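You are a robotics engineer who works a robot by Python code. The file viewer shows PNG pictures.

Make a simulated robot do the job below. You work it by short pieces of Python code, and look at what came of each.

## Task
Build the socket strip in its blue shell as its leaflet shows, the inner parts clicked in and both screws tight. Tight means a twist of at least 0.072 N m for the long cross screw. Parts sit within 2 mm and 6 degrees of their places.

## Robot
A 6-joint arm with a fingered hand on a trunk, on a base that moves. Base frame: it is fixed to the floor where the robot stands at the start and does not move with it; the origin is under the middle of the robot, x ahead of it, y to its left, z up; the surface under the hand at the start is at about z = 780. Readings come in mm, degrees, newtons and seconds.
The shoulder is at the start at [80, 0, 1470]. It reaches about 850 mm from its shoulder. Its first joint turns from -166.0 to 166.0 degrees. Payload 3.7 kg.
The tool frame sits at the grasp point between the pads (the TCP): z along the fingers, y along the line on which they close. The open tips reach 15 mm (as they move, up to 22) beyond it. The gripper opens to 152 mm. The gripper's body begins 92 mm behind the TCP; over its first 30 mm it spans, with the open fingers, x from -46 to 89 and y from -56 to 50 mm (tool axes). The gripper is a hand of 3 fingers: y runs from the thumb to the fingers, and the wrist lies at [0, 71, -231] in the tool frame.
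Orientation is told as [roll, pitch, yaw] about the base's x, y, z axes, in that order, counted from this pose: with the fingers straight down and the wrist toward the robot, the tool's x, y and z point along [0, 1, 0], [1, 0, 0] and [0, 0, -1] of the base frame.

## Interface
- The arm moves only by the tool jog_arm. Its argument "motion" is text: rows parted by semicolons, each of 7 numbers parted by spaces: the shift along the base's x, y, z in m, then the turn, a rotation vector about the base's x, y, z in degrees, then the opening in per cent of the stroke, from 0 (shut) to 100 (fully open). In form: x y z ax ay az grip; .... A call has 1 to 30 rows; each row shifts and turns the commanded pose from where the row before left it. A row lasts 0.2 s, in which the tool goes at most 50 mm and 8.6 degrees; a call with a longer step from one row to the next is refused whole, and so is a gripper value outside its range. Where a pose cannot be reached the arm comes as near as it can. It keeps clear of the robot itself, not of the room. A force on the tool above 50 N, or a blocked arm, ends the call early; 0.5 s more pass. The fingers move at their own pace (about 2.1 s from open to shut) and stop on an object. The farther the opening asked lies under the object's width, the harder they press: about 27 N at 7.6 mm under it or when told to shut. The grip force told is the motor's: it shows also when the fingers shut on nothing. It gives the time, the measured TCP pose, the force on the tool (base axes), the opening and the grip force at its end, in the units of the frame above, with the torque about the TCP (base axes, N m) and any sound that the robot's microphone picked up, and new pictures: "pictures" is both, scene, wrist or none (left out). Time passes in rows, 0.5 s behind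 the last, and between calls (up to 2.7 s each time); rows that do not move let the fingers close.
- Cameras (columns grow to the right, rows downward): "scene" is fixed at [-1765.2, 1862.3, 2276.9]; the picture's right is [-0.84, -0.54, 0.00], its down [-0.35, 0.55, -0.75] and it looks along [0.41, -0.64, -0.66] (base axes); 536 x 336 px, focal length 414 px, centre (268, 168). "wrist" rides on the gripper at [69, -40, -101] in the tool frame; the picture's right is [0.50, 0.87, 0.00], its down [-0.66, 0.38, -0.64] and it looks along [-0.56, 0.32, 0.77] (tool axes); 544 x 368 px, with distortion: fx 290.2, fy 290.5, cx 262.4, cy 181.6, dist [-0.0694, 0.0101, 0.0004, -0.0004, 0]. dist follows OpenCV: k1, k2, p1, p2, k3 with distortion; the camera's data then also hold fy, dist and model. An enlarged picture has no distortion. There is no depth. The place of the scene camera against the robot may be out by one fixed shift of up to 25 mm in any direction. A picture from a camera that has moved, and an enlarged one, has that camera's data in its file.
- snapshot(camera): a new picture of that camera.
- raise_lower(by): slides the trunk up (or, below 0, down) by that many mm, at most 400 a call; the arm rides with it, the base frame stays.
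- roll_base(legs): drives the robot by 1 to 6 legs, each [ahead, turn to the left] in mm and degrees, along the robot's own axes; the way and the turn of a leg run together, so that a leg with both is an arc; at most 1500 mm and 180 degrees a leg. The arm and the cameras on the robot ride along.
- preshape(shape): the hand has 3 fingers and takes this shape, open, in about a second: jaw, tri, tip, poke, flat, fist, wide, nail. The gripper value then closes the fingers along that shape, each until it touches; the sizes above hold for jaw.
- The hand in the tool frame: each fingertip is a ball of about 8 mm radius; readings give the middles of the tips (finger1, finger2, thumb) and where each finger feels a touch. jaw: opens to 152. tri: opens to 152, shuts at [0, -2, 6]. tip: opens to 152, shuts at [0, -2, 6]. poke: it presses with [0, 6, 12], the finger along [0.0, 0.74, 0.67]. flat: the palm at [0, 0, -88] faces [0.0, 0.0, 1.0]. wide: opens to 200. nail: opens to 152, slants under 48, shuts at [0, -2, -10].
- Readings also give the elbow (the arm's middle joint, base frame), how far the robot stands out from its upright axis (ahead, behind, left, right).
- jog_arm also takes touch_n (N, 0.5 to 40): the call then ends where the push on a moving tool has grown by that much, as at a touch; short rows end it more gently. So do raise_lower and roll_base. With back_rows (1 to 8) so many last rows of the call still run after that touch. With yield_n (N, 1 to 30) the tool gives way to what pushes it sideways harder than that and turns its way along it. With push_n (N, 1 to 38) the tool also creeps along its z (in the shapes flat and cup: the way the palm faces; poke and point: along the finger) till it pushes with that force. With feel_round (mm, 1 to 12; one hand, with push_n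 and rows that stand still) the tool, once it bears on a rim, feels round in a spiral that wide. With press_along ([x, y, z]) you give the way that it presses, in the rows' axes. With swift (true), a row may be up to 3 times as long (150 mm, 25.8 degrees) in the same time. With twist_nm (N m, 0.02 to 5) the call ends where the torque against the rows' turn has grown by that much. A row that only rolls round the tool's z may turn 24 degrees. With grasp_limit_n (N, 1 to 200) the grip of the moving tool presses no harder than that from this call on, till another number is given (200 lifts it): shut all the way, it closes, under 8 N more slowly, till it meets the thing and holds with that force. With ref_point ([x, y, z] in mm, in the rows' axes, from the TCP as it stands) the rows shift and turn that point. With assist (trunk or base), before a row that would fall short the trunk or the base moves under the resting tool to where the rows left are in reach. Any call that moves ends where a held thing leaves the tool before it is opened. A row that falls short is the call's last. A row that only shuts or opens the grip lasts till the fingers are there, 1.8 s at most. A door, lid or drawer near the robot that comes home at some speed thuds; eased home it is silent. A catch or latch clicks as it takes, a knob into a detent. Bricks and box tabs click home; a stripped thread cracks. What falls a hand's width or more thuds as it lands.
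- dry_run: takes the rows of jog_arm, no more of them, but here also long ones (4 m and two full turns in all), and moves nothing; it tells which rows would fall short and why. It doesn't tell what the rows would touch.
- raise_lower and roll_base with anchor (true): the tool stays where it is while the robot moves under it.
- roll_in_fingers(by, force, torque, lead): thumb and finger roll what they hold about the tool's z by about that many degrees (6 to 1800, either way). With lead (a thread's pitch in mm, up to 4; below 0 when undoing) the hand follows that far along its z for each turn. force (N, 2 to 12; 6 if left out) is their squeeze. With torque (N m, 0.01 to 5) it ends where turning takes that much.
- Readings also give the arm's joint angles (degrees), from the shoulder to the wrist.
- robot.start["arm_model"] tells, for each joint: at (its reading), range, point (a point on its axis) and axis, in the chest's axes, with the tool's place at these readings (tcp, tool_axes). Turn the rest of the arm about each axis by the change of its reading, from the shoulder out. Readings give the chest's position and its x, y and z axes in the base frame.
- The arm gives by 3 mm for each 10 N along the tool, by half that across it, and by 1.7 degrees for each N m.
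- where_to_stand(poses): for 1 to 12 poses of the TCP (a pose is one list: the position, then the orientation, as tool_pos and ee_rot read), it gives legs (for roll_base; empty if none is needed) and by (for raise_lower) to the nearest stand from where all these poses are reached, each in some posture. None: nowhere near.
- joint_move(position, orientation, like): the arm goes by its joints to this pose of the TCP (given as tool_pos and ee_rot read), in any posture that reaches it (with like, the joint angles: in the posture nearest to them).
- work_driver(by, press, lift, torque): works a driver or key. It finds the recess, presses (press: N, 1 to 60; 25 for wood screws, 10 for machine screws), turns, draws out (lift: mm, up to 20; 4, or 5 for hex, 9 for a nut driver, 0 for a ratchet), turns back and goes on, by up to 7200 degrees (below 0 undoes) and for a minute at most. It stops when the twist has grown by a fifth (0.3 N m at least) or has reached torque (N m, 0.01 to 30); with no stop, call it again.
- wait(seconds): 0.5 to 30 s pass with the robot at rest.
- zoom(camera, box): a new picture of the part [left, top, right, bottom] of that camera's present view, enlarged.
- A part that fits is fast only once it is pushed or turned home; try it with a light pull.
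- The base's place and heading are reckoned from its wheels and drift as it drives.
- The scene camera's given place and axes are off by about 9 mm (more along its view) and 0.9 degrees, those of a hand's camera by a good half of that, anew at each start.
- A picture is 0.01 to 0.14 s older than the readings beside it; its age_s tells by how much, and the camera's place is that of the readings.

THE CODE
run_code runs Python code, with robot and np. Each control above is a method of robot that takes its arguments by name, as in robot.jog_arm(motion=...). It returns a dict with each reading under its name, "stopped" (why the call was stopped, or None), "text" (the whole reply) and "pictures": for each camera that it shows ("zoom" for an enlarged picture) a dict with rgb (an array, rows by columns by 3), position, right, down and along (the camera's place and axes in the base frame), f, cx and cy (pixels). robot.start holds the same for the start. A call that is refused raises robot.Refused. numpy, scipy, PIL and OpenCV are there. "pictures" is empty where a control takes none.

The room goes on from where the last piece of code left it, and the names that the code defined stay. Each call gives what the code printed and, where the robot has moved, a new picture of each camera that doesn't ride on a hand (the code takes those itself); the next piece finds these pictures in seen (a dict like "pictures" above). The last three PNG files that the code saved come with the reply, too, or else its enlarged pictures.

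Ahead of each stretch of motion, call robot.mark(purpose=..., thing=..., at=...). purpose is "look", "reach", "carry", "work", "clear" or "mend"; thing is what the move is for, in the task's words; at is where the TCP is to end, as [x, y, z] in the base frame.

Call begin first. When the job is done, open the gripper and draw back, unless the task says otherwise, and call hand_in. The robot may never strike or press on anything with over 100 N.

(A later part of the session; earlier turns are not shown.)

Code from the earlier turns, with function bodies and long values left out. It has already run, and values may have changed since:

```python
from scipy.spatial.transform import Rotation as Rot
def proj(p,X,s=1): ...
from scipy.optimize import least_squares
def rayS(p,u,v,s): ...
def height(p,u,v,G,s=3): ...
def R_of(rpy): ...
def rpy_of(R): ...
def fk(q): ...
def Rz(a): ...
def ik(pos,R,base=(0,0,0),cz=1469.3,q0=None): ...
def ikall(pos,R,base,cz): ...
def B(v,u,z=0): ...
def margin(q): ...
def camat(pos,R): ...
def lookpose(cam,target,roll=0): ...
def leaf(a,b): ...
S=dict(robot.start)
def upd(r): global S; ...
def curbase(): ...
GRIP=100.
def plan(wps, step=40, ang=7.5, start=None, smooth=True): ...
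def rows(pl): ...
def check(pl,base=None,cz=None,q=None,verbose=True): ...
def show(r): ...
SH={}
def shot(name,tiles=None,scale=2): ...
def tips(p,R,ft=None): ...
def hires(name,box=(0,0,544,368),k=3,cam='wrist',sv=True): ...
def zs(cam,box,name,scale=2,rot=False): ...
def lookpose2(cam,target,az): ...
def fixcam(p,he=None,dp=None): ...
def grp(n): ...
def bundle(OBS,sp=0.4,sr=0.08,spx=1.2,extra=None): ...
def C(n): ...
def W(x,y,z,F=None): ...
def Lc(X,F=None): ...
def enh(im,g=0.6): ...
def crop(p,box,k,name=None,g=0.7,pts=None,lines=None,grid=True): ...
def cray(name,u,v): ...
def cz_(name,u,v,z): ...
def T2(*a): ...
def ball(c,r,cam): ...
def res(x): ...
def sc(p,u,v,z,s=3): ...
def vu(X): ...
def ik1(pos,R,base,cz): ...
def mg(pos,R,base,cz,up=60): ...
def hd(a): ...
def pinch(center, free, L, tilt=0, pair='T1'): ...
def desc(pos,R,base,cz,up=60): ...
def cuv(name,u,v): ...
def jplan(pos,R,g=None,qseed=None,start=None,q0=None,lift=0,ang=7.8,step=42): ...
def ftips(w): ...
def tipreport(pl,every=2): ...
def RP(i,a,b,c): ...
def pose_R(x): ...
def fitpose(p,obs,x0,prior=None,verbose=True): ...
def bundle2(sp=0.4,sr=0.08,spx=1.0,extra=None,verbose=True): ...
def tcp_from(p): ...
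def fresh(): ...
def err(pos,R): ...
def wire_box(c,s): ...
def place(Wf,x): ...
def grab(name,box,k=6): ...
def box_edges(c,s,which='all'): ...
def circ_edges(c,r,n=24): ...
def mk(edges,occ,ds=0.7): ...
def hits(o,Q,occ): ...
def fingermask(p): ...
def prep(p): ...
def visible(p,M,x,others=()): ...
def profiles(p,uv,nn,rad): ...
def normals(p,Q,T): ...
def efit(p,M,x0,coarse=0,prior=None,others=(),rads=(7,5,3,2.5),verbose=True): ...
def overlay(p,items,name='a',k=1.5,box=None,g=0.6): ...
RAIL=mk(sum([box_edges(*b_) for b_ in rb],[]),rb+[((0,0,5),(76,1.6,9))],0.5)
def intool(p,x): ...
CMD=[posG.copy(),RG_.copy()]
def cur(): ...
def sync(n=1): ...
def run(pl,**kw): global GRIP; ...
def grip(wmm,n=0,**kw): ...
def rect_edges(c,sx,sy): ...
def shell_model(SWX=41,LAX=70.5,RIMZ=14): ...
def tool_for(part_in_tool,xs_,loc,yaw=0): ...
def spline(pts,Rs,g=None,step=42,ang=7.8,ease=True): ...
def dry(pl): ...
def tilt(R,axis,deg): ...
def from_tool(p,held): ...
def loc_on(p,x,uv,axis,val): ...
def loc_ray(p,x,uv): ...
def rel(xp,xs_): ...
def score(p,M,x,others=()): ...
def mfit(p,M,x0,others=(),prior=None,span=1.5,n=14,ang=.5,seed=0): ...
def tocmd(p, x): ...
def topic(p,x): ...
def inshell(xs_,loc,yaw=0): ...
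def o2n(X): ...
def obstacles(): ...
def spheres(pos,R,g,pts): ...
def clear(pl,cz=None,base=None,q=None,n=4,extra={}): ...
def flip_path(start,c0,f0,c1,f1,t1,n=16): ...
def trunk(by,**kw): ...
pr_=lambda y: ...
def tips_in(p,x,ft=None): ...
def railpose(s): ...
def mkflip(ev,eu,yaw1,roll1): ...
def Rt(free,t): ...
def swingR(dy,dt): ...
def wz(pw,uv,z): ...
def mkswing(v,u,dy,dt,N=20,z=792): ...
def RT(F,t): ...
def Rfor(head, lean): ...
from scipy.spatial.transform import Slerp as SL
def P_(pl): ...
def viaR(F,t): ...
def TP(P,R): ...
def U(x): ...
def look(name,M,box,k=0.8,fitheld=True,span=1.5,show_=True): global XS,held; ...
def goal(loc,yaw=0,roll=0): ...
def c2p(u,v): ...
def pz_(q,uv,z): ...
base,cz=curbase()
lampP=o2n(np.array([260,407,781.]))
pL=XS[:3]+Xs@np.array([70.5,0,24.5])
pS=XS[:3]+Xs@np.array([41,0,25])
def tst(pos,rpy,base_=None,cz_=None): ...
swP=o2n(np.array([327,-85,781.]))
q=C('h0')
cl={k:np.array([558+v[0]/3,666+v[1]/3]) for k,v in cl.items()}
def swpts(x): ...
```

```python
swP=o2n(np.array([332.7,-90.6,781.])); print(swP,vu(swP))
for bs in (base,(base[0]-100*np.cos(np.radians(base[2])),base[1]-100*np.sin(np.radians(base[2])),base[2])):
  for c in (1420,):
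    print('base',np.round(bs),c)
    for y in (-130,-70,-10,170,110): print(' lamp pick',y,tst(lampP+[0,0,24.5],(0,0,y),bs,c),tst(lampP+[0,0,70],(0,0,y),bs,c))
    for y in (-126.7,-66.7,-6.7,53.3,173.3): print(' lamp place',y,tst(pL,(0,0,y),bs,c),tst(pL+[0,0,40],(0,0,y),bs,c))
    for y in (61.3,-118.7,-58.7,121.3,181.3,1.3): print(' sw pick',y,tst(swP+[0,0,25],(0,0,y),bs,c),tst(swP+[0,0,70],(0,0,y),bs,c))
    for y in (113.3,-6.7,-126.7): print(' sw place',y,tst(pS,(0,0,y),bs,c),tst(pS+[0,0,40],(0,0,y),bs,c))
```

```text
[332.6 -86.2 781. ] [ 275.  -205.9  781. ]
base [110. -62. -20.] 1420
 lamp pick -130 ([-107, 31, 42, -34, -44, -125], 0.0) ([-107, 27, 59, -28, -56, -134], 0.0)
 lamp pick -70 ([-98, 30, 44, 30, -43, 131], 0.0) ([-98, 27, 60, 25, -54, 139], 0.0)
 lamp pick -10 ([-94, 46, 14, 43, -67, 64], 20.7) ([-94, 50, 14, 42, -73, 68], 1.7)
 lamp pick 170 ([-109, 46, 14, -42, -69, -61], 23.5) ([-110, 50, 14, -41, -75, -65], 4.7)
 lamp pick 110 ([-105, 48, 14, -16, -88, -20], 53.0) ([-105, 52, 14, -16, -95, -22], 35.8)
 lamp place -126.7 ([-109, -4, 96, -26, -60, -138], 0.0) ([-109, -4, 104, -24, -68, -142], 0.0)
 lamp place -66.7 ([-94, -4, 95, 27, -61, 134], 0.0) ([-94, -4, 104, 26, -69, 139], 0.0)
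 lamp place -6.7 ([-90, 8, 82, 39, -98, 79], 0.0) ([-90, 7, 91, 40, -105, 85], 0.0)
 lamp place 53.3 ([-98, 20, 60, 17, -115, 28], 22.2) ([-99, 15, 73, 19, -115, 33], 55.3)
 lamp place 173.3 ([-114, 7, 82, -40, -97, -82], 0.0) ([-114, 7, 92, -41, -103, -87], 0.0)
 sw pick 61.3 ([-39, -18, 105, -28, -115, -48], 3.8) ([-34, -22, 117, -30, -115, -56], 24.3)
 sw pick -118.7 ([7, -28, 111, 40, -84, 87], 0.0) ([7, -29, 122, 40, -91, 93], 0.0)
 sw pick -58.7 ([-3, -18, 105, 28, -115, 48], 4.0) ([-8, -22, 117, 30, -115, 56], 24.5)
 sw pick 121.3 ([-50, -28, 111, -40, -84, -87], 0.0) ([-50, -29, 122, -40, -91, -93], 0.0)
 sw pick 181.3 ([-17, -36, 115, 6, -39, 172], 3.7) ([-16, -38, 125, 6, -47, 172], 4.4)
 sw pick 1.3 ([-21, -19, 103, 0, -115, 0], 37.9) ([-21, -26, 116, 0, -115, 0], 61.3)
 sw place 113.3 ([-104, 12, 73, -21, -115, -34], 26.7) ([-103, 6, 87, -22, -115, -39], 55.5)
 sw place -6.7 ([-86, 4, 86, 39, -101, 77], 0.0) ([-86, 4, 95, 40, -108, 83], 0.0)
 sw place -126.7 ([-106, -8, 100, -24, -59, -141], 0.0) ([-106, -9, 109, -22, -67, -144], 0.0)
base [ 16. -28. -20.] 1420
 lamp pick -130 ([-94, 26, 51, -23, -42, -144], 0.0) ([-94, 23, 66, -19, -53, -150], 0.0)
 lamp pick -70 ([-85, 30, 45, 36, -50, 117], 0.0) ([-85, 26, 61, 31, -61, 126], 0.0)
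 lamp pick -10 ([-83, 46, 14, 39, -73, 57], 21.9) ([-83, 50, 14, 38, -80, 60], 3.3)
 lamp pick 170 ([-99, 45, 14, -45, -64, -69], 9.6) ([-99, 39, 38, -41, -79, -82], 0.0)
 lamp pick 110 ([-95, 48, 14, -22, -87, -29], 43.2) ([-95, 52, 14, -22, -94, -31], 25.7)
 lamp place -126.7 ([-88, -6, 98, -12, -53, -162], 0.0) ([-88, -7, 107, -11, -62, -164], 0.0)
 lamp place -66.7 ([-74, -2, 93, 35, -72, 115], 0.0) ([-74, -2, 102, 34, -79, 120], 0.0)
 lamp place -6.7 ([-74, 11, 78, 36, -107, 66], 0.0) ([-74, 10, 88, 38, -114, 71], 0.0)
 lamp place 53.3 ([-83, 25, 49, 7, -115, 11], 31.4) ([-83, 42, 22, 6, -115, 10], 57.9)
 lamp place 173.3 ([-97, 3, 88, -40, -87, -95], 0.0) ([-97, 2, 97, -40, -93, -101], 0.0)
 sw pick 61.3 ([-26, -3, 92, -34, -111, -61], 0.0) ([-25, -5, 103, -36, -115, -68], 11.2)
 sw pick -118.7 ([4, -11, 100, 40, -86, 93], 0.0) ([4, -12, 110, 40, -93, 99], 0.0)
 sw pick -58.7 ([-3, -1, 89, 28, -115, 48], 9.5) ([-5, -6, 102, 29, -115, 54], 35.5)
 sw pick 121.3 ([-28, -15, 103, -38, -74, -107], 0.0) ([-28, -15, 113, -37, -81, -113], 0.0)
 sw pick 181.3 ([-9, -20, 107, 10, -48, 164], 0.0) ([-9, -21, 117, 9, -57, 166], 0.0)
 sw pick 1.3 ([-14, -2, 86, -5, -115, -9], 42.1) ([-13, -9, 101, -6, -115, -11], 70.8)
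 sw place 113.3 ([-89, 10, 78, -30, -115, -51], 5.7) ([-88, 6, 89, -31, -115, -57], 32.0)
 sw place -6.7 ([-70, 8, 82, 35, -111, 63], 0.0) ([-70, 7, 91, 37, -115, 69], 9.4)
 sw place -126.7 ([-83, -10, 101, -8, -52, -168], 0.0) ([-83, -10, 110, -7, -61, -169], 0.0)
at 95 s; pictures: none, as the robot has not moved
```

```python
print(RAIL['E'][:2]); print(box_edges(np.array([0,0,5.]),np.array([2,4,10.]))[:2])
```

```text
[(array([-33. ,   4. ,  16.7]), array([-33. ,  -4. ,  16.7])), (array([-33. ,  -4. ,  16.7]), array([-43. ,  -4. ,  16.7]))]
[(array([ 1.,  2., 10.]), array([ 1., -2., 10.])), (array([ 1., -2., 10.]), array([-1., -2., 10.]))]
at 95 s; pictures: none, as the robot has not moved
```

```python
A_=lambda *a: np.array(a,float)
def boxmodel(sx,sy,sz,extra=(),occ=()):
    return mk(list(box_edges(A_(0,0,sz/2),A_(sx,sy,sz)))+list(extra),[(A_(0,0,sz/2),A_(sx,sy,sz))]+list(occ))
LAMP=boxmodel(15.8,19.4,23,occ=[(A_(0,0,28),A_(9,9,10))])
RK=[]
for sy in (1,-1):
    RK+=[(A_(-7.9,12.1*sy,33.1),A_(7.9,12.1*sy,33.1))]
    for sx in (1,-1): RK+=[(A_(7.9*sx,12.1*sy,33.1),A_(7.9*sx,0,30.2)),(A_(7.9*sx,12.1*sy,33.1),A_(7.9*sx,12.1*sy,23.1)),(A_(7.9*sx,12.1*sy,23.1),A_(7.9*sx,0,23.1))]
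    RK+=[(A_(-7.9,12.1*sy,23.1),A_(7.9,12.1*sy,23.1))]
SWITCH=boxmodel(21.8,30,23.1,RK,[(A_(0,0,26.6),A_(15.8,24.2,7))])
# grasp centre offsets: single finger on long face
def tri_grasp(D,W):
    from scipy.optimize import brentq
    r=brentq(lambda r:(0.866*r-W/2)**2+(1.5*r-8-D)**2-64,(8+D)/1.5,60)
    return r,(D/2-(r-8))
print(tri_grasp(15.8,19.4),tri_grasp(21.8,30))
pos,R=CMD[0].copy(),CMD[1].copy()
RL=R_of(A_(0,0,-70)); hv=lampP+A_(0,0,24.5+40)
rel_=P_([(pos+A_(0,0,1.5),R,103/1.52)]+[(pos+A_(0,0,2),R,103/1.52)]*3)
up=[(pos+A_(0,0,d),R,103/1.52) for d in (5,12,22)]
print(R_of(A_(0,0,-70))@A_(0,-1,0), R_of(A_(0,0,-70))@A_(.866,.5,0),R_of(A_(0,0,-70))@A_(-.866,.5,0))
```

```text
(18.85384087715803, -2.953840877158031) (23.71566037620889, -4.815660376208891)
[-0.3  0.9  0. ] [ 1.  -0.2  0. ] [-0.6 -0.8  0. ]
at 95 s; pictures: none, as the robot has not moved
```

```python
F2=A_(-.866,.5,0)
hv=lampP+A_(0,0,24.5+38)-RL@F2*2.95
sp=spline([pos+A_(0,0,2),pos+A_(0,0,24),(pos+hv)/2+A_(0,0,28),hv],[R,R,SL([0,1],Rot.from_matrix([R,RL]))(0.55).as_matrix(),RL],103/1.52,step=42)
n=len(sp); sp=[(a,Q,(103 if i<n*0.35 else 62)/1.52) for i,(a,Q,g) in enumerate(sp)]
pl=rel_+sp[1:]
print(len(pl)); print([ (a-pos).round().tolist() for a,_,_ in pl]); clear(pl); dry(pl)
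```

```text
14
[[0.0, 0.0, 0.0], [0.0, 0.0, 2.0], [0.0, 0.0, 2.0], [0.0, 0.0, 2.0], [0.0, 0.0, 2.0], [0.0, 0.0, 19.0], [-1.0, 14.0, 31.0], [-5.0, 51.0, 35.0], [-9.0, 90.0, 37.0], [-13.0, 128.0, 38.0], [-16.0, 167.0, 36.0], [-20.0, 205.0, 32.0], [-24.0, 242.0, 24.0], [-26.0, 261.0, 20.0]]
rows 13 ikerr 0.0 margin 32.0 q [-98.  28.  57.  26. -52. 137.] {'leaf1': (67.6, 'f1', 9), 'leaf2': (428.8, 'f2', 1), 'wall': (269.8, 'cam', 13), 'table': (29.9, 'f2k', 1)}
every row is in reach
at 95 s; pictures: scene
```

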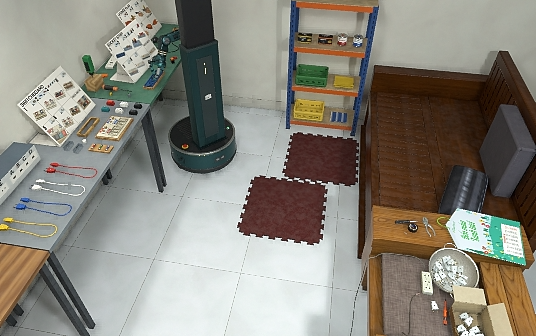

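```python
g1=104/1.52
pl1=P_([(pos+A_(0,0,2.5),R,0),(pos+A_(0,0,2.5),R,g1),(pos+A_(0,0,6),R,g1),(pos+A_(0,0,14),R,g1)])
sp2=[(pos+A_(0,0,26),R,g1)]+[(a+A_(0,0,4 if i<3 else 0),Q,g) for i,(a,Q,g) in enumerate(sp[2:])]
pl=pl1+sp2
robot.mark(purpose='reach',thing='lamp',at=[float(v) for v in pl[-1][0].round()])
r=run(pl,grasp_limit_n=7)
p=grab('h40s',(150,60,340,260))
xl=np.r_[lampP,50,0,0]
overlay(p,[(LAMP,xl)],'a',0.8)
```

```text
{'stopped': None, 'time_s': 99.0, 'tool_pos': [255.3, 413.2, 843.5], 'ee_rot': [-0.2, -0.6, -69.7], 'force': [-0.4, -0.2, 0.7], 'ft_torque': [-0.01, 0.0, -0.01], 'grip_width': 61.9, 'grip_force': 0.0, 'joint angles': [-97.7, 27.7, 0.0, 56.7, 25.8, -52.5, 137.5]}
   fingertips: [[34.1, 20.7, 5.9], [-33.8, 19.2, 5.7], [0.3, -38.8, 5.7]]
   joints allow a turn about the tool's z of: [20.0, -50.0]
  reading-cmd vuz [-0.7  0.7  0. ]
h40s (1221, 1166, 3) 12 tiles axes spread 0.0
at 99 s; pictures: scene, a.png
```

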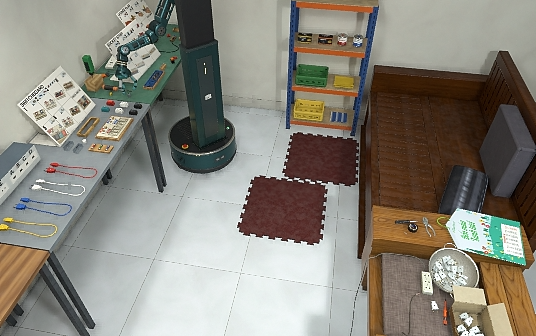

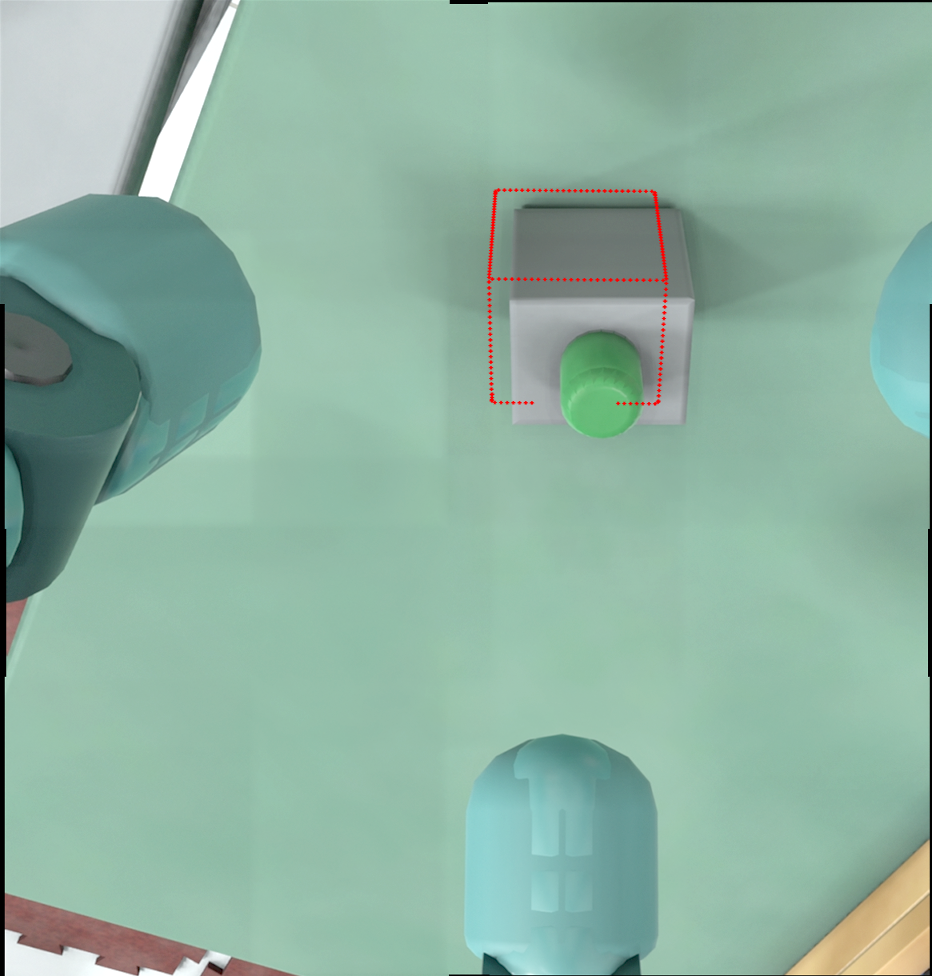

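```python
cl=[((1,1,0),(515,208)),((1,-1,0),(683,210)),((1,1,1),(509.5,298)),((1,-1,1),(695,298.5)),((-1,1,1),(512.5,423.5)),((-1,-1,1),(686,425))]
def res_(x): return np.concatenate([proj(p,A_(x[0],x[1],781)+Rz(x[2])@(np.array(l)*x[3:6]))[0]-np.array(uv)/0.8 for l,uv in cl])
s=least_squares(res_,[254,410,50,8,9.7,23]); print(s.x.round(2),s.cost)
LAMP=boxmodel(16,20,23,extra=circ_edges(A_(0,0,23),4.4),occ=[(A_(0,0,28),A_(8.5,8.5,10))])
xl=U(efit(p,LAMP,np.r_[s.x[:2],781,s.x[2],0,0],prior=[5,5,1.5,5,.3,.3]))
overlay(p,[(LAMP,xl)],'a',0.8)
```

```text
[254.8 406.6  50.1   8.3  10.3  22.7] 4.037522970040443
Traceback (most recent call last):
  File "code125", line 5, in <module>
    xl=U(efit(p,LAMP,np.r_[s.x[:2],781,s.x[2],0,0],prior=[5,5,1.5,5,.3,.3]))
         ~~~~^^^^^^^^^^^^^^^^^^^^^^^^^^^^^^^^^^^^^^^^^^^^^^^^^^^^^^^^^^^^^^
  File "code43", line 66, in efit
    so=least_squares(f,x,x_scale='jac');x=so.x
  File "code43", line 65, in f
    return r if prior is None else np.r_[r,prior(y)]
                                           ~~~~~^^^
TypeError: 'list' object is not callable
at 99 s; pictures: none, as the robot has not moved
```

```python
LAMP=boxmodel(16.3,20.4,23,occ=[(A_(0,0,28),A_(8.5,8.5,10))])
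def flat(z0=781,sz=1.0): return lambda y: np.array([(y[2]-z0)/sz,y[4]/0.3,y[5]/0.3])
xl=U(efit(p,LAMP,np.r_[s.x[:2],781,s.x[2],0,0],prior=flat()))
overlay(p,[(LAMP,xl)],'a',0.8)
xc=tocmd(p,xl); print(xc, tri_grasp(16.3,20.4))
```

```text
fit [254.88, 406.85, 781.2, 50.47, -0.06, 0.14] n 191 / 192 rms 0.48 sd [0.11, 0.15, 0.34, 0.28, 0.2, 0.17]
[257.2 408.1 780.   50.1   0.1  -0.3] (19.297935025548338, -3.147935025548337)
at 99 s; pictures: a.png
```

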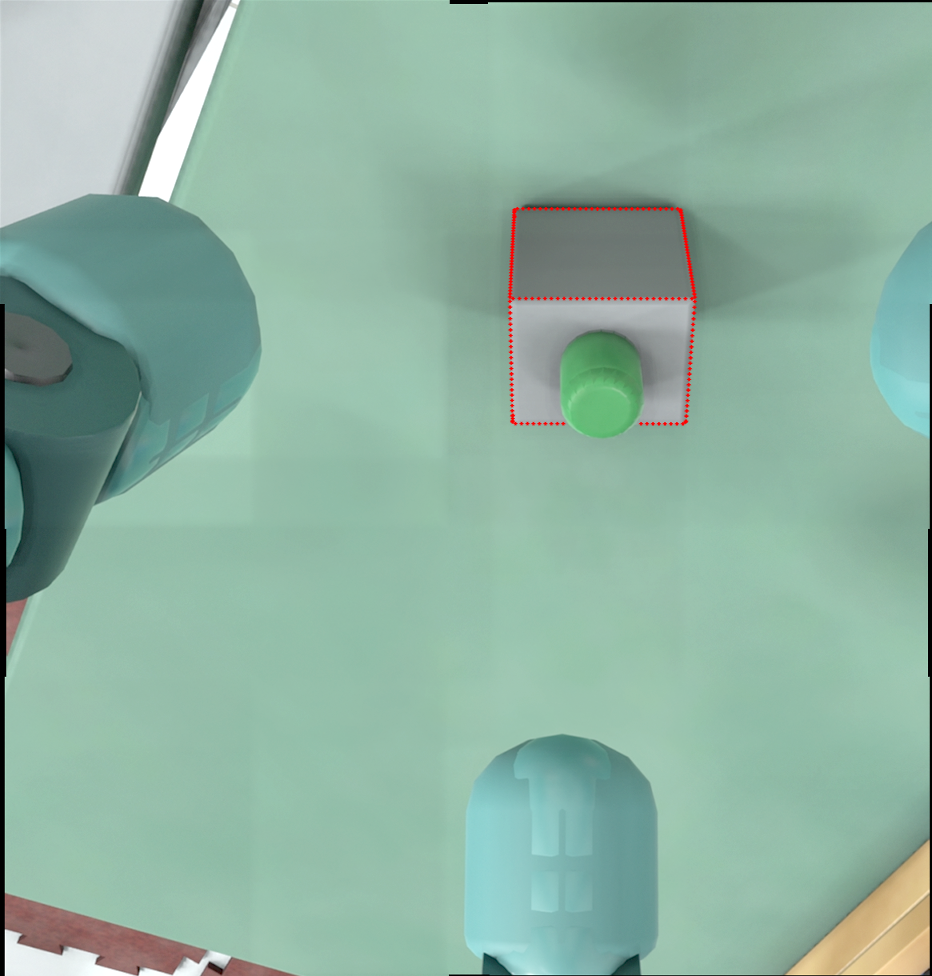

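```python
def gp(xc,off,zb):
    R=R_of(A_(0,0,xc[3]-120)); return xc[:3]+hd(xc[3])*off+A_(0,0,zb+6),R
def line(b,R1,g,fr=(0.2,0.55,0.85,1.0),lat=1.8):
    a,R0=CMD[0].copy(),CMD[1].copy(); sl=SL([0,1],Rot.from_matrix([R0,R1])); out=[]
    for s in fr:
        t=min(1,s*lat); P=a+(b-a)*A_(t,t,s); out.append((P,sl(t).as_matrix(),g))
    return P_(out)
b,R=gp(xc,3.15,18)
pl=line(b,R,38/1.52)
robot.mark(purpose='reach',thing='lamp',at=[float(v) for v in b.round()])
r=run(pl)
p=grab('h41s',(170,90,340,270))
xl=U(mfit(p,LAMP,topic(p,xc),prior=lambda y: np.array([y[4]/0.3,y[5]/0.3]),span=2))
overlay(p,[(LAMP,xl)],'a',0.8)
print(tips_in(p,xl,S['fingertips'])); xc=tocmd(p,xl); print(gp(xc,3.15,18)[0]-CMD[0])
```

```text
{'stopped': None, 'time_s': 100.3, 'tool_pos': [259.5, 410.3, 805.2], 'ee_rot': [0.0, -0.3, -69.5], 'force': [-0.7, 0.1, -0.3], 'ft_torque': [-0.04, 0.01, -0.02], 'grip_width': 38.2, 'grip_force': 0.0, 'joint angles': [-96.9, 30.6, 0.0, 42.6, 31.2, -42.8, 129.1]}
   fingertips: [[24.3, 14.4, 6.5], [-21.8, 13.2, 5.4], [0.1, -26.8, 6.2]]
   joints allow a turn about the tool's z of: [20.0, -20.0]
  reading-cmd vuz [ 0.1 -0.3  1.2]
h41s (1092, 1033, 3) 8 tiles axes spread 0.0
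scores [2.53, 2.34, 2.32, 2.19, 2.19, 2.19]
fit [255.15, 408.47, 781.61, 50.56, -0.11, -0.07] n 132 / 188 rms 0.67 sd [0.16, 0.18, 0.32, 0.37, 0.27, 0.17]
[[ 18.  -26.1  17.2]
 [-21.2  -2.   18.3]
 [ 17.8  21.6  17.5]]
[-1.8  0.2  0.3]
at 100 s; pictures: scene, a.png
```

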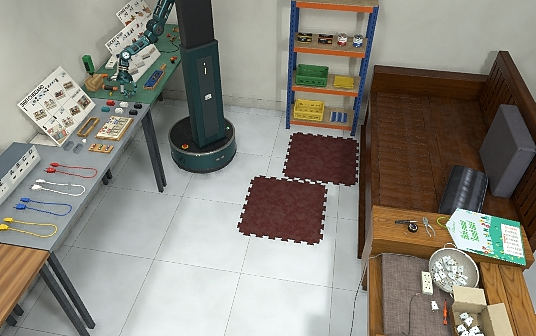

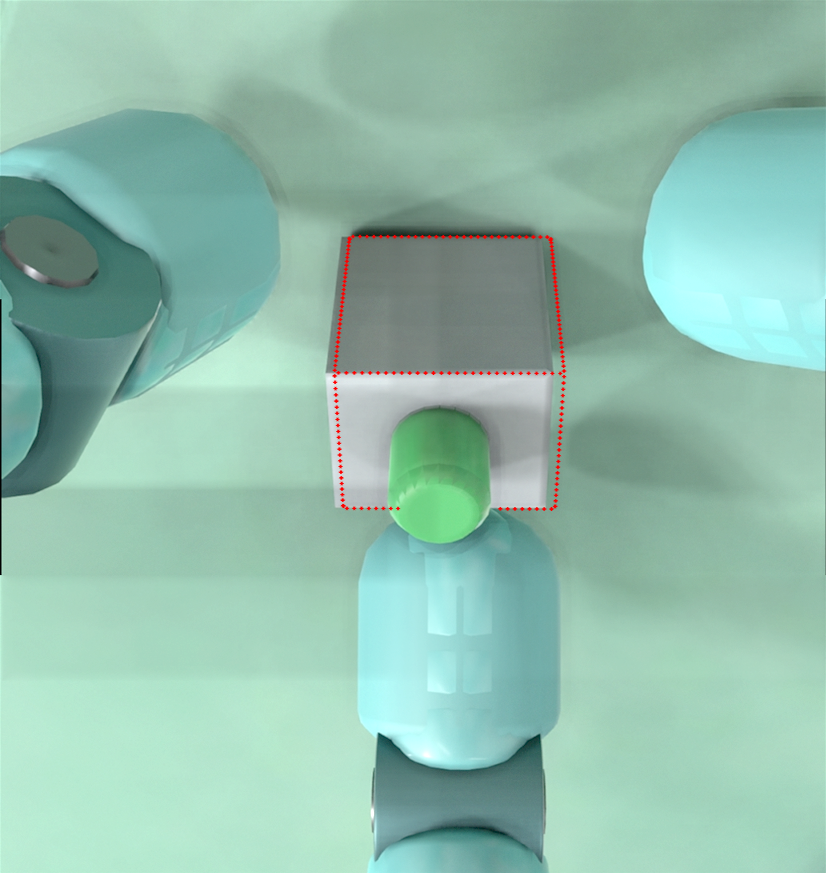

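```python
x0=xl.copy(); x0[:3]+=pose_R(xl)@A_(0,0.85,0)
xl=U(efit(p,LAMP,x0,prior=lambda y: np.array([y[4]/0.3,y[5]/0.3]),rads=(4,3,2.5)))
xc=tocmd(p,xl); b,R=gp(xc,3.15,18); print(b-CMD[0])
pl=P_([(b,R,GRIP),(b,R,0)]+[(b,R,0)]*4)
r=run(pl,grasp_limit_n=8)
p=grab('h42s',(170,90,340,270))
xl=U(mfit(p,LAMP,topic(p,xc),span=1.0))
overlay(p,[(LAMP,xl)],'a',0.8)
print(tips_in(p,xl,S['fingertips'])); held=intool(p,xl)
```

```text
fit [254.22, 408.74, 781.02, 50.57, -0.05, -0.18] n 188 / 188 rms 0.35 sd [0.1, 0.11, 0.2, 0.25, 0.18, 0.16]
[-2.7  0.4 -0.3]
{'stopped': None, 'time_s': 102.7, 'tool_pos': [256.7, 409.9, 803.5], 'ee_rot': [0.0, -0.3, -69.5], 'force': [-1.0, 0.0, 0.2], 'ft_torque': [-0.01, 0.02, -0.02], 'grip_width': 16.0, 'grip_force': 5.7, 'joint angles': [-97.3, 30.5, 0.0, 42.5, 31.0, -42.6, 129.5]}
   mean force: [0.02, 0.19, -0.05]
   fingertips: [[15.3, 8.9, 5.2], [-13.9, 8.6, 5.7], [0.6, -12.6, 5.2]]
   touch: [[9.3, 9.0, 5.4], [-8.3, 6.7, 6.2], [1.9, -6.0, 4.7]]
   joints allow a turn about the tool's z of: [20.0, -20.0]
  reading-cmd vuz [-0.2 -1.  -0.2]
h42s (1092, 1033, 3) 8 tiles axes spread 0.0
scores [1.89, 1.55, 1.54, 1.51, 1.22, 1.18]
fit [255.18, 399.19, 771.97, 45.88, -12.93, -4.68] n 75 / 109 rms 0.86 sd [0.28, 0.25, 0.52, 1.04, 0.85, 0.4]
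[[ 20.6 -13.7  24. ]
 [ -5.5  -1.6  28.5]
 [ 16.6  11.3  30.1]]
at 103 s; pictures: scene, a.png
```

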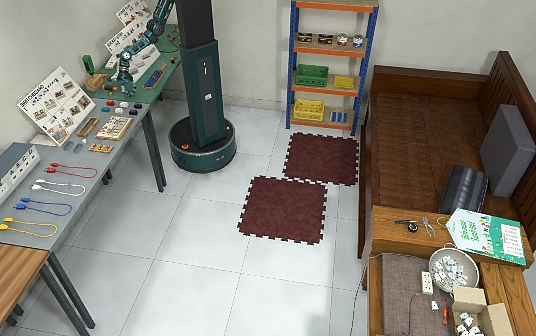

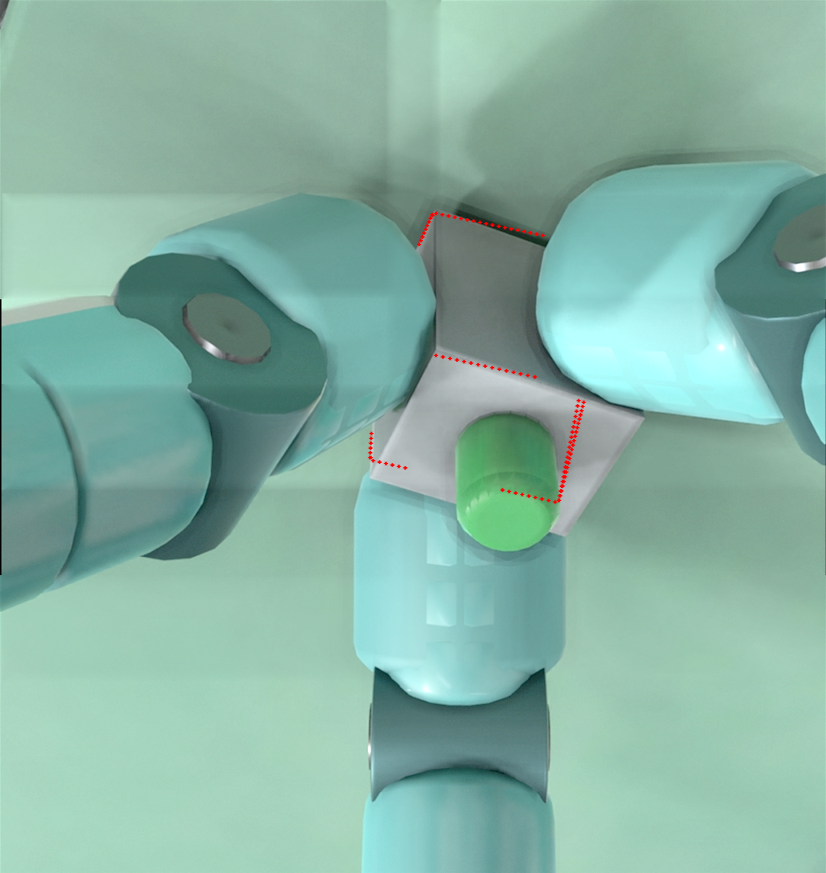

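```python
r=robot.wait(seconds=0.5); upd(r); show(r)
p=grab('h43s',(200,110,330,250))
crop(p,(0,0,p['rgb'].shape[1],p['rgb'].shape[0]),1.3,'a',g=0.6)
```

```text
{'stopped': None, 'time_s': 103.2, 'tool_pos': [256.7, 410.0, 803.5], 'ee_rot': [0.0, -0.3, -69.5], 'force': [0.7, -0.3, 0.4], 'ft_torque': [-0.01, -0.02, -0.03], 'grip_width': 16.0, 'grip_force': 5.9, 'joint angles': [-97.3, 30.5, 0.0, 42.5, 31.0, -42.6, 129.5]}
   mean force: [0.14, 0.2, 0.05]
   fingertips: [[15.3, 8.9, 5.2], [-13.9, 8.6, 5.7], [0.6, -12.6, 5.2]]
   touch: [[9.5, 9.0, 5.7], [-8.0, 6.1, 6.1], [1.1, -5.7, 5.1]]
h43s (846, 786, 3) 6 tiles axes spread 0.0
at 103 s; pictures: scene, a.png
```

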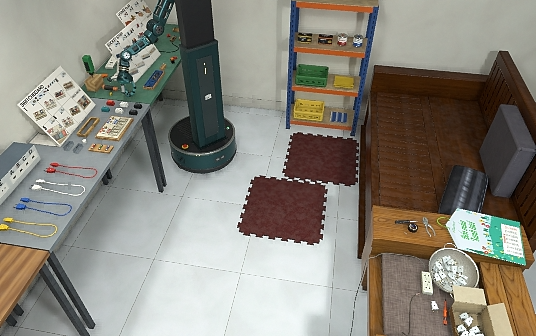

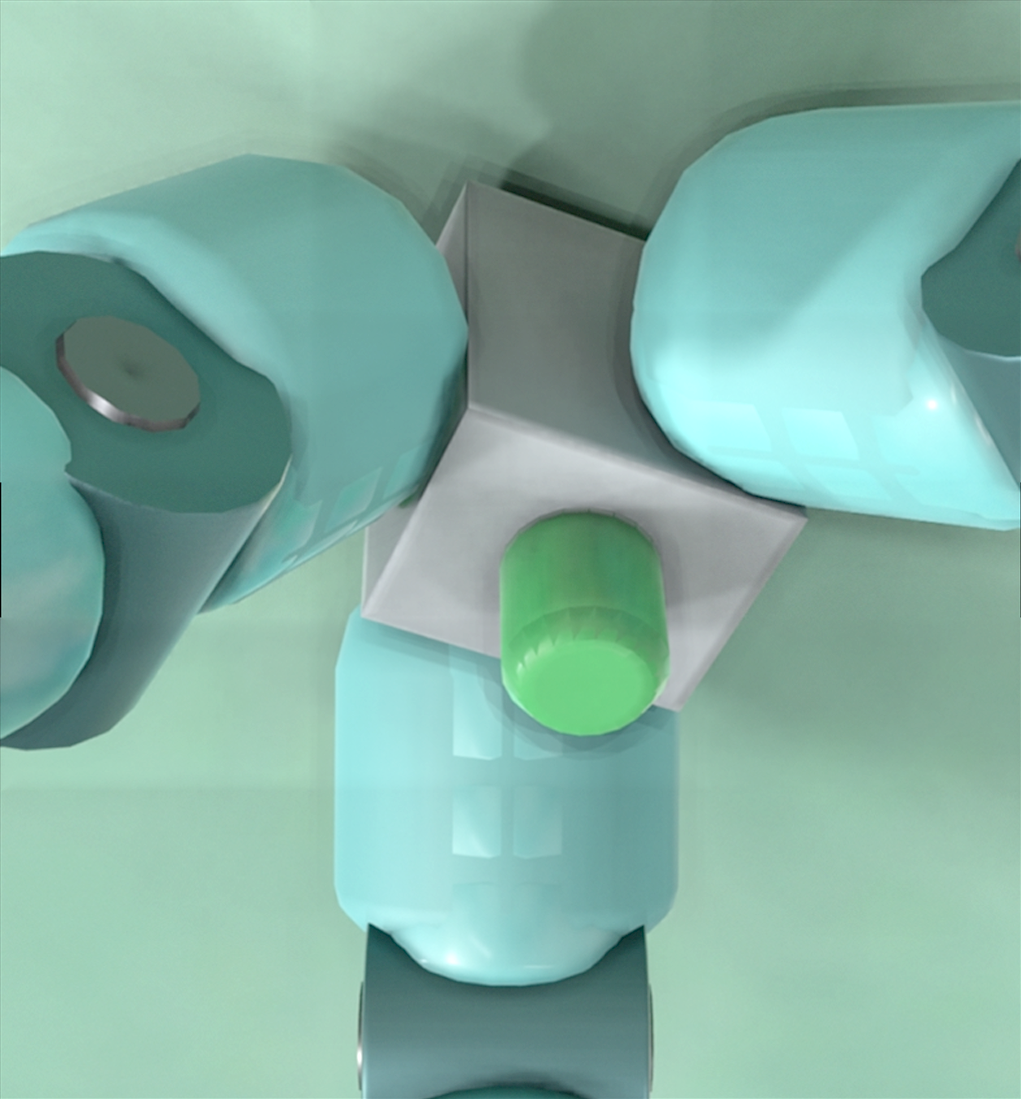

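```python
hx,hy=8.15,10.2
obs=[(A_(hx,hy,0),A_(468,181)/1.3),(A_(hx,hy,23),A_(468,406)/1.3),(A_(hx,-hy,23),A_(808,516)/1.3),(A_(-hx,hy,23),A_(361,615)/1.3),(A_(-hx,-hy,23),A_(681,712)/1.3)]
xl=U(fitpose(p,obs,[255,408,781,25,0,0]))
xl=U(efit(p,LAMP,xl,rads=(4,3,2.5)))
overlay(p,[(LAMP,xl)],'a',1.0)
print(tips_in(p,xl,S['fingertips'])); print(tips_in(p,xl,[[9.5,9,5.7],[-8,6.1,6.1],[1.1,-5.7,5.1]])); held=intool(p,xl)
b,R=goal((70.5,0,0)); print(b,rpy_of(R),tst(b,rpy_of(R)),tst(b+[0,0,40],rpy_of(R)))
```

```text
pose [256.61, 404.64, 782.41, 28.03, 0.69, -0.4] rms 0.43 max 0.9
fit [256.82, 405.14, 782.91, 27.61, 1.02, -0.37] n 100 / 100 rms 0.55 sd [0.13, 0.17, 0.28, 0.33, 0.29, 0.25]
[[ 16.   -6.1  17.3]
 [-13.   -2.1  16.9]
 [  4.1  17.1  16.9]]
[[10.2 -5.5 16.8]
 [-6.8 -0.4 16.4]
 [ 3.7 10.2 17.1]]
[226.2 241.6 816.7] [-0.3 -1.2 16. ] ([-93, 12, 76, 33, -108, 62], 0.0) ([-93, 11, 85, 35, -115, 68], 1.4)
at 103 s; pictures: a.png
```

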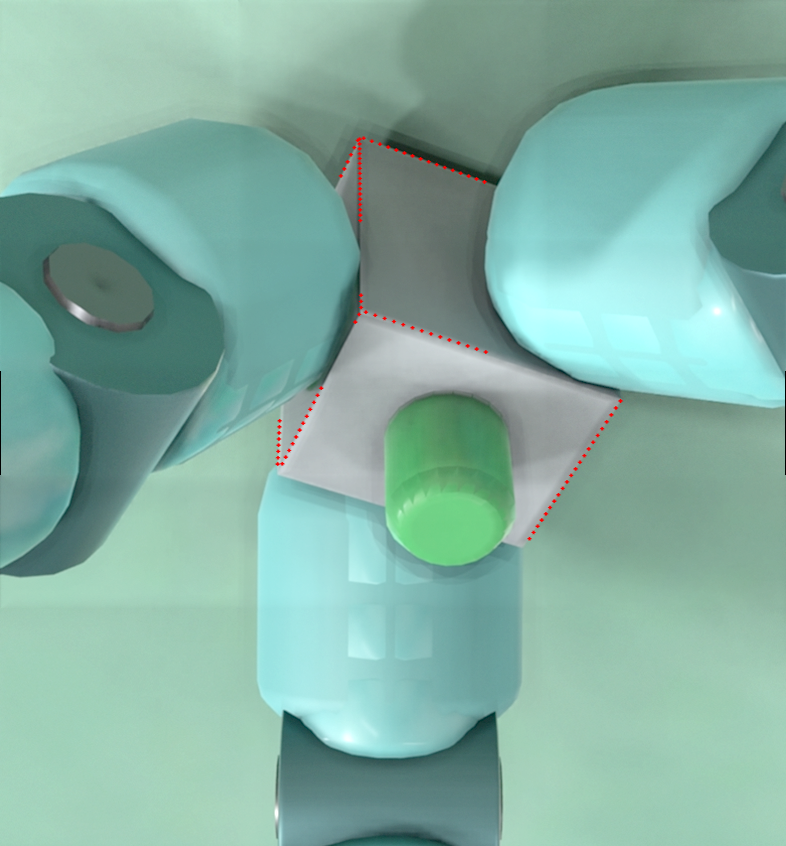

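```python
def pr_tool(p,zt,s=0.25): 
    Rt_=R_of(p['rpy'])
    return lambda y: np.array([((Rt_.T@(y[:3]-p['tp']))[2]-zt)/s])
print(held[0])
xl=U(efit(p,LAMP,xl,rads=(4,3,2.5),prior=pr_tool(p,23.2,0.1)))
print(tips_in(p,xl,S['fingertips'])); held=intool(p,xl); print(held[0])
b,R=goal((70.5,0,22)); 
pos,R0=CMD[0].copy(),CMD[1].copy()
sl=SL([0,1],Rot.from_matrix([R0,R]))
pl=spline([pos,pos+A_(0,-2,22),(pos+b)/2+A_(0,0,32),b+A_(3,14,7),b],[R0,R0,sl(0.5).as_matrix(),sl(0.95).as_matrix(),R],0,step=32)
print([np.round(np.array(a)+Q@held[0]).tolist() for a,Q,_ in pl]); clear(pl); dry(pl)
```

```text
[-1.2  4.5 22.5]
fit [256.59, 404.79, 782.21, 27.71, 1.03, -0.54] n 99 / 101 rms 0.73 sd [0.1, 0.11, 0.1, 0.35, 0.3, 0.24]
[[ 16.4  -5.9  17.9]
 [-12.5  -1.9  17.6]
 [  4.6  17.3  17.6]]
[-1.6  4.8 23.2]
[[257.0, 406.0, 781.0], [257.0, 405.0, 796.0], [257.0, 399.0, 810.0], [255.0, 387.0, 818.0], [253.0, 371.0, 824.0], [250.0, 353.0, 828.0], [247.0, 336.0, 830.0], [245.0, 321.0, 830.0], [243.0, 308.0, 830.0], [241.0, 297.0, 829.0], [240.0, 285.0, 828.0], [237.0, 271.0, 826.0], [234.0, 254.0, 823.0], [231.0, 242.0, 816.0]]
rows 13 ikerr 0.0 margin 2.7 q [ -94.   11.   82.   35. -112.   66.] {'leaf1': (116.9, 'f2', 10), 'leaf2': (497.7, 'elbow', 13), 'wall': (270.4, 'cam', 0), 'table': (29.7, 'thk', 0)}
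every row is in reach
at 103 s; pictures: scene
```

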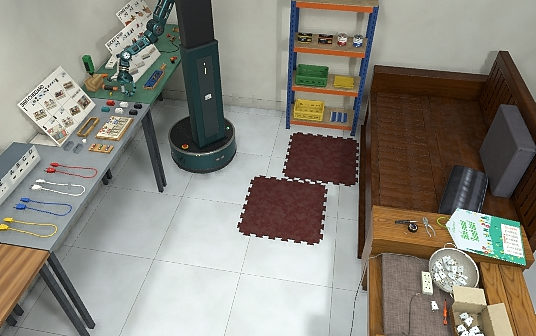

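```python
for dims in ((16,20,23),(16,20,22.5),(15.8,19.8,22.5)):
    LAMP=boxmodel(*dims,occ=[(A_(0,0,28),A_(8.5,8.5,10))])
    x_=U(efit(p,LAMP,xl,rads=(5,4,3,2.5))); print(tips_in(p,x_,S['fingertips']).tolist())
    q=C('h41s'); x1_=U(efit(q,LAMP,A_(254.22,408.74,781.02,50.57,0,0),rads=(5,4,3,2.5))); print(tips_in(q,x1_,[[24.3,14.4,6.5],[-21.8,13.2,5.4],[0.1,-26.8,6.2]]).tolist())
    q=C('h40s'); x1_=U(efit(q,LAMP,A_(254.88,406.85,781.2,50.47,0,0),rads=(5,4,3,2.5)))
```

```text
fit [257.48, 406.13, 784.67, 27.52, 0.8, 0.2] n 97 / 99 rms 0.54 sd [0.13, 0.17, 0.28, 0.32, 0.29, 0.25]
[[-4.5, -12.9, 15.7], [-10.8, 15.6, 14.7], [13.1, 6.3, 15.4]]
fit [256.45, 411.1, 779.93, 50.52, -0.33, -9.04] n 136 / 181 rms 0.71 sd [0.16, 0.23, 0.41, 0.49, 0.42, 0.35]
[[-13.8, -23.7, 21.2], [-4.7, 21.5, 21.1], [30.4, -6.9, 14.5]]
fit [255.29, 406.97, 784.2, 50.67, -0.85, 2.05] n 110 / 185 rms 0.57 sd [0.58, 0.65, 0.65, 0.61, 0.34, 2.19]
fit [256.81, 405.2, 782.48, 28.07, 1.32, -1.11] n 100 / 109 rms 0.56 sd [0.14, 0.19, 0.33, 0.33, 0.29, 0.26]
[[-3.2, -12.2, 18.1], [-9.3, 16.4, 17.0], [14.6, 6.8, 17.2]]
fit [256.07, 410.6, 780.19, 50.49, -0.36, -6.76] n 123 / 181 rms 0.73 sd [0.18, 0.27, 0.43, 0.52, 0.39, 0.5]
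[[-14.0, -23.7, 20.3], [-4.9, 21.5, 20.5], [30.4, -6.9, 15.4]]
fit [257.46, 409.3, 781.69, 50.49, -1.56, -7.89] n 120 / 186 rms 0.6 sd [0.48, 0.59, 0.55, 0.52, 0.35, 1.91]
fit [257.16, 405.72, 783.36, 27.98, 1.25, -0.87] n 100 / 109 rms 0.54 sd [0.14, 0.19, 0.32, 0.34, 0.3, 0.26]
[[-3.8, -12.5, 17.2], [-9.9, 16.1, 16.1], [13.9, 6.5, 16.4]]
fit [254.26, 409.19, 780.68, 50.73, 0.94, -1.88] n 104 / 176 rms 0.81 sd [0.47, 0.62, 0.5, 0.57, 0.41, 1.79]
[[-13.6, -23.7, 19.0], [-4.4, 21.5, 19.0], [31.2, -7.1, 17.5]]
fit [257.55, 409.46, 782.43, 50.68, -1.73, -7.29] n 148 / 185 rms 0.62 sd [0.17, 0.21, 0.49, 0.48, 0.35, 0.41]
at 103 s; pictures: none, as the robot has not moved
```

```python
import types,dis
def gl(code):
    s=set(i.argval for i in dis.get_instructions(code) if i.opname=='LOAD_GLOBAL')
    for c in code.co_consts:
        if isinstance(c,types.CodeType): s|=gl(c)
    return s
use={}
for k,v in list(globals().items()):
    if isinstance(v,types.FunctionType) and v.__globals__ is globals():
        for n_ in gl(v.__code__):
            if n_ in globals() and not callable(globals()[n_]) and not isinstance(globals()[n_],types.ModuleType): use.setdefault(n_,[]).append(k)
for k,v in use.items(): print(k,v)
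R0=np.array([[0,1,0],[1,0,0],[0,0,-1.]])
print(rpy_of(CMD[1]))
```

```text
robot ['zoom', 'run', 'shot', 'hires', 'zs', 'fresh', 'dry', 'trunk']
obsS ['res']
xs ['height', 'sc']
R0 ['R_of', 'rpy_of']
AT ['fk', 'ik']
JI ['fk', 'ik', 'margin', 'check', 'clear']
PT ['fk']
AM ['fk']
TA ['fk']
AX ['fk']
RG ['ik', 'margin']
eU ['B', 'check', 'bundle', 'vu']
eV ['B', 'check', 'bundle', 'vu']
CAMP ['camat', 'lookpose', 'lookpose2', 'tcp_from']
CAMR ['camat', 'lookpose', 'lookpose2', 'tcp_from']
w ['camat']
L0 ['leaf']
LT ['leaf']
L1 ['leaf']
S ['upd', 'curbase', 'check', 'shot', 'tips', 'hires', 'zs', 'jplan', 'fresh', 'sync', 'clear', 'trunk']
CMD ['cur', 'run', 'sync', 'tocmd', 'topic', 'trunk', 'mkflip', 'mkswing', 'P_', 'line']
GRIP ['plan', 'jplan', 'grip', 'spline', 'P_']
SH ['shot', 'hires', 'zs', 'bundle', 'C', 'bundle2']
HE ['fixcam', 'C', 'bundle2']
DP ['C', 'bundle2']
FR ['W', 'Lc']
CR ['crop', 'cray', 'T2', 'cuv', 'overlay']
FD ['pinch']
FREE ['pinch']
pr ['f']
x ['f']
ob ['f']
sg ['f']
RIG ['bundle2']
OBS ['bundle2']
XX ['bundle2']
RAIL ['look_rail']
held ['look_rail', 'railpose', 'mkflip', 'look', 'goal']
XS ['look_rail', 'o2n', 'obstacles', 'look', 'goal']
xr ['look_rail']
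SHELL ['look_rail', 'look']
p ['look_rail', 'res_']
xsh ['look_rail']
OLD ['o2n', 'obstacles']
LF2d ['obstacles']
LF2 ['obstacles']
WALL ['obstacles']
WALLd ['obstacles']
T0 ['flip_path']
TZ ['flip_path', 'mkflip']
edge1 ['railpose']
edge0 ['railpose', 'mkflip']
xl ['railpose', 'mkflip']
ax0 ['swingR']
Rc ['swingR', 'mkswing']
K ['wz']
D ['wz']
PIV ['mkswing']
Rrail ['Rfor']
cen ['TP']
PLACED ['look']
cz ['tst']
base ['tst']
cl ['res_']
[  0.    0.  -69.8]
at 103 s; pictures: none, as the robot has not moved
```

```python
PROT={k:globals()[k] for k in ['R0','AT','JI','PT','AM','TA','AX','RG','eU','eV','L0','LT','L1','SH','HE','DP','CR','FD','FREE','OLD','LF2d','LF2','WALL','WALLd','K','D']}
def guard():
    for k,v in PROT.items():
        if globals()[k] is not v: print('RESTORED',k); globals()[k]=v
_run=run
def run(pl,**kw):
    guard(); assert np.allclose(pl[0][0],CMD[0],atol=1e-3),'no start row'
    return _run(pl,**kw)
for dims in ((16,20,23),(16,20,22.5)):
    LAMP=boxmodel(*dims,occ=[(A_(0,0,28),A_(8.5,8.5,10))])
    x_=U(efit(p,LAMP,xl,rads=(5,4,3,2.5))); print(tips_in(p,x_,S['fingertips']).tolist())
    q=C('h41s'); x1_=U(efit(q,LAMP,A_(255.2,409.8,783,50.57,0,0),rads=(5,4,3,2.5),prior=lambda y: np.array([y[4]/0.1,y[5]/0.1]))); print(tips_in(q,x1_,[[24.3,14.4,6.5],[-21.8,13.2,5.4],[0.1,-26.8,6.2]]).tolist())
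    q=C('h40s'); x1_=U(efit(q,LAMP,A_(255.9,408,784,50.47,0,0),rads=(5,4,3,2.5),prior=lambda y: np.array([y[4]/0.1,y[5]/0.1])))
```

```text
fit [257.48, 406.13, 784.67, 27.52, 0.8, 0.2] n 97 / 99 rms 0.54 sd [0.13, 0.17, 0.28, 0.32, 0.29, 0.25]
[[14.8, -6.7, 15.6], [-14.2, -2.8, 15.0], [2.9, 16.4, 15.2]]
fit [255.01, 409.7, 782.7, 50.53, -0.01, 0.04] n 183 / 183 rms 0.42 sd [0.1, 0.11, 0.2, 0.22, 0.09, 0.09]
[[17.2, -27.0, 16.1], [-22.1, -2.9, 17.2], [16.9, 20.8, 16.4]]
fit [255.63, 407.91, 783.48, 50.34, -0.0, 0.06] n 187 / 187 rms 0.64 sd [0.11, 0.15, 0.35, 0.27, 0.09, 0.09]
fit [256.81, 405.2, 782.48, 28.07, 1.32, -1.11] n 100 / 109 rms 0.56 sd [0.14, 0.19, 0.33, 0.33, 0.29, 0.26]
[[16.1, -6.2, 17.5], [-12.8, -2.0, 17.5], [4.4, 17.1, 17.2]]
fit [255.25, 409.99, 783.53, 50.55, -0.01, -0.06] n 183 / 183 rms 0.46 sd [0.1, 0.11, 0.19, 0.23, 0.09, 0.09]
[[16.8, -27.0, 15.3], [-22.5, -2.8, 16.4], [16.5, 20.8, 15.5]]
fit [255.8, 408.17, 784.32, 50.39, -0.01, 0.02] n 187 / 187 rms 0.55 sd [0.11, 0.15, 0.35, 0.26, 0.09, 0.09]
at 103 s; pictures: none, as the robot has not moved
```

```python
LAMP=boxmodel(16,20,23,occ=[(A_(0,0,28),A_(8.5,8.5,10))])
xl=U(efit(p,LAMP,xl,rads=(5,4,3,2.5))); xc=tocmd(p,xl); xc[2]-=1.2; print(xc)
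def gp2(xc,off,zb,dy=0):
    Rq=R_of(A_(0,0,xc[3]-120+dy)); return xc[:3]+hd(xc[3])*off+A_(0,0,zb+6),Rq
for dy in (0,4,8):
    b,Rq=gp2(xc,-6.3,19,dy); q_,e_,_=ik(b,Rq,base,cz,np.array(S['joint angles'])); print(dy,q_.round(),e_)
```

```text
fit [257.48, 406.13, 784.67, 27.52, 0.8, 0.2] n 97 / 99 rms 0.54 sd [0.13, 0.17, 0.28, 0.32, 0.29, 0.25]
[257.6 407.3 781.8  27.4   0.9   0.2]
0 [-101.   26.    0.   51.    6.  -38.  170.] 5.287061305144787e-13
4 [-101.   26.    0.   51.   11.  -38.  163.] 2.1035128162693424e-13
8 [-100.   26.    0.   51.   16.  -39.  156.] 6.010167880685875e-13
at 103 s; pictures: none, as the robot has not moved
```

```python
b,Rq=gp2(xc,-6.3,19,4)
pos,Ra=CMD[0].copy(),CMD[1].copy(); g=41/1.52
sl=SL([0,1],Rot.from_matrix([Ra,Rq]))
pl=P_([(pos,Ra,g)]+[(pos+(b-pos)*s,sl(s).as_matrix(),g) for s in (0.2,0.5,0.8,1)])
dry(pl)
robot.mark(purpose='mend',thing='lamp',at=[float(v) for v in b.round()])
r=run(pl)
p=grab('h44s',(170,90,340,270))
up_=lambda y: np.array([y[4]/0.15,y[5]/0.15])
xl=U(mfit(p,LAMP,topic(p,xc),prior=up_,span=2,n=24))
overlay(p,[(LAMP,xl)],'a',0.8)
print(tips_in(p,xl,S['fingertips'])); xc=tocmd(p,xl); print(gp2(xc,-6.3,19,4)[0]-CMD[0])
```

```text
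every row is in reach
{'stopped': None, 'time_s': 105.8, 'tool_pos': [251.4, 403.8, 805.6], 'ee_rot': [-0.2, 0.0, -88.4], 'force': [0.7, 0.7, 0.3], 'ft_torque': [-0.01, -0.01, 0.02], 'grip_width': 41.3, 'grip_force': 0.1, 'joint angles': [-100.5, 25.7, 0.0, 51.5, 11.7, -38.4, 162.5]}
   fingertips: [[25.6, 13.9, 5.6], [-25.7, 15.3, 6.6], [0.5, -29.1, 5.9]]
   joints allow a turn about the tool's z of: [0.0, -50.0]
  reading-cmd vuz [-0.8 -0.3 -1.2]
h44s (1092, 1033, 3) 8 tiles axes spread 0.0
scores [5.11, 5.11, 5.11, 5.11, 5.1, 5.06]
fit [257.06, 405.25, 783.04, 27.29, -0.06, 0.05] n 192 / 192 rms 0.44 sd [0.1, 0.08, 0.19, 0.2, 0.12, 0.11]
[[ 10.1 -22.   18.6]
 [-36.8  -1.   17.8]
 [  6.1  27.6  18.5]]
[ 1.4 -1.2  0.7]
at 106 s; pictures: scene, a.png
```

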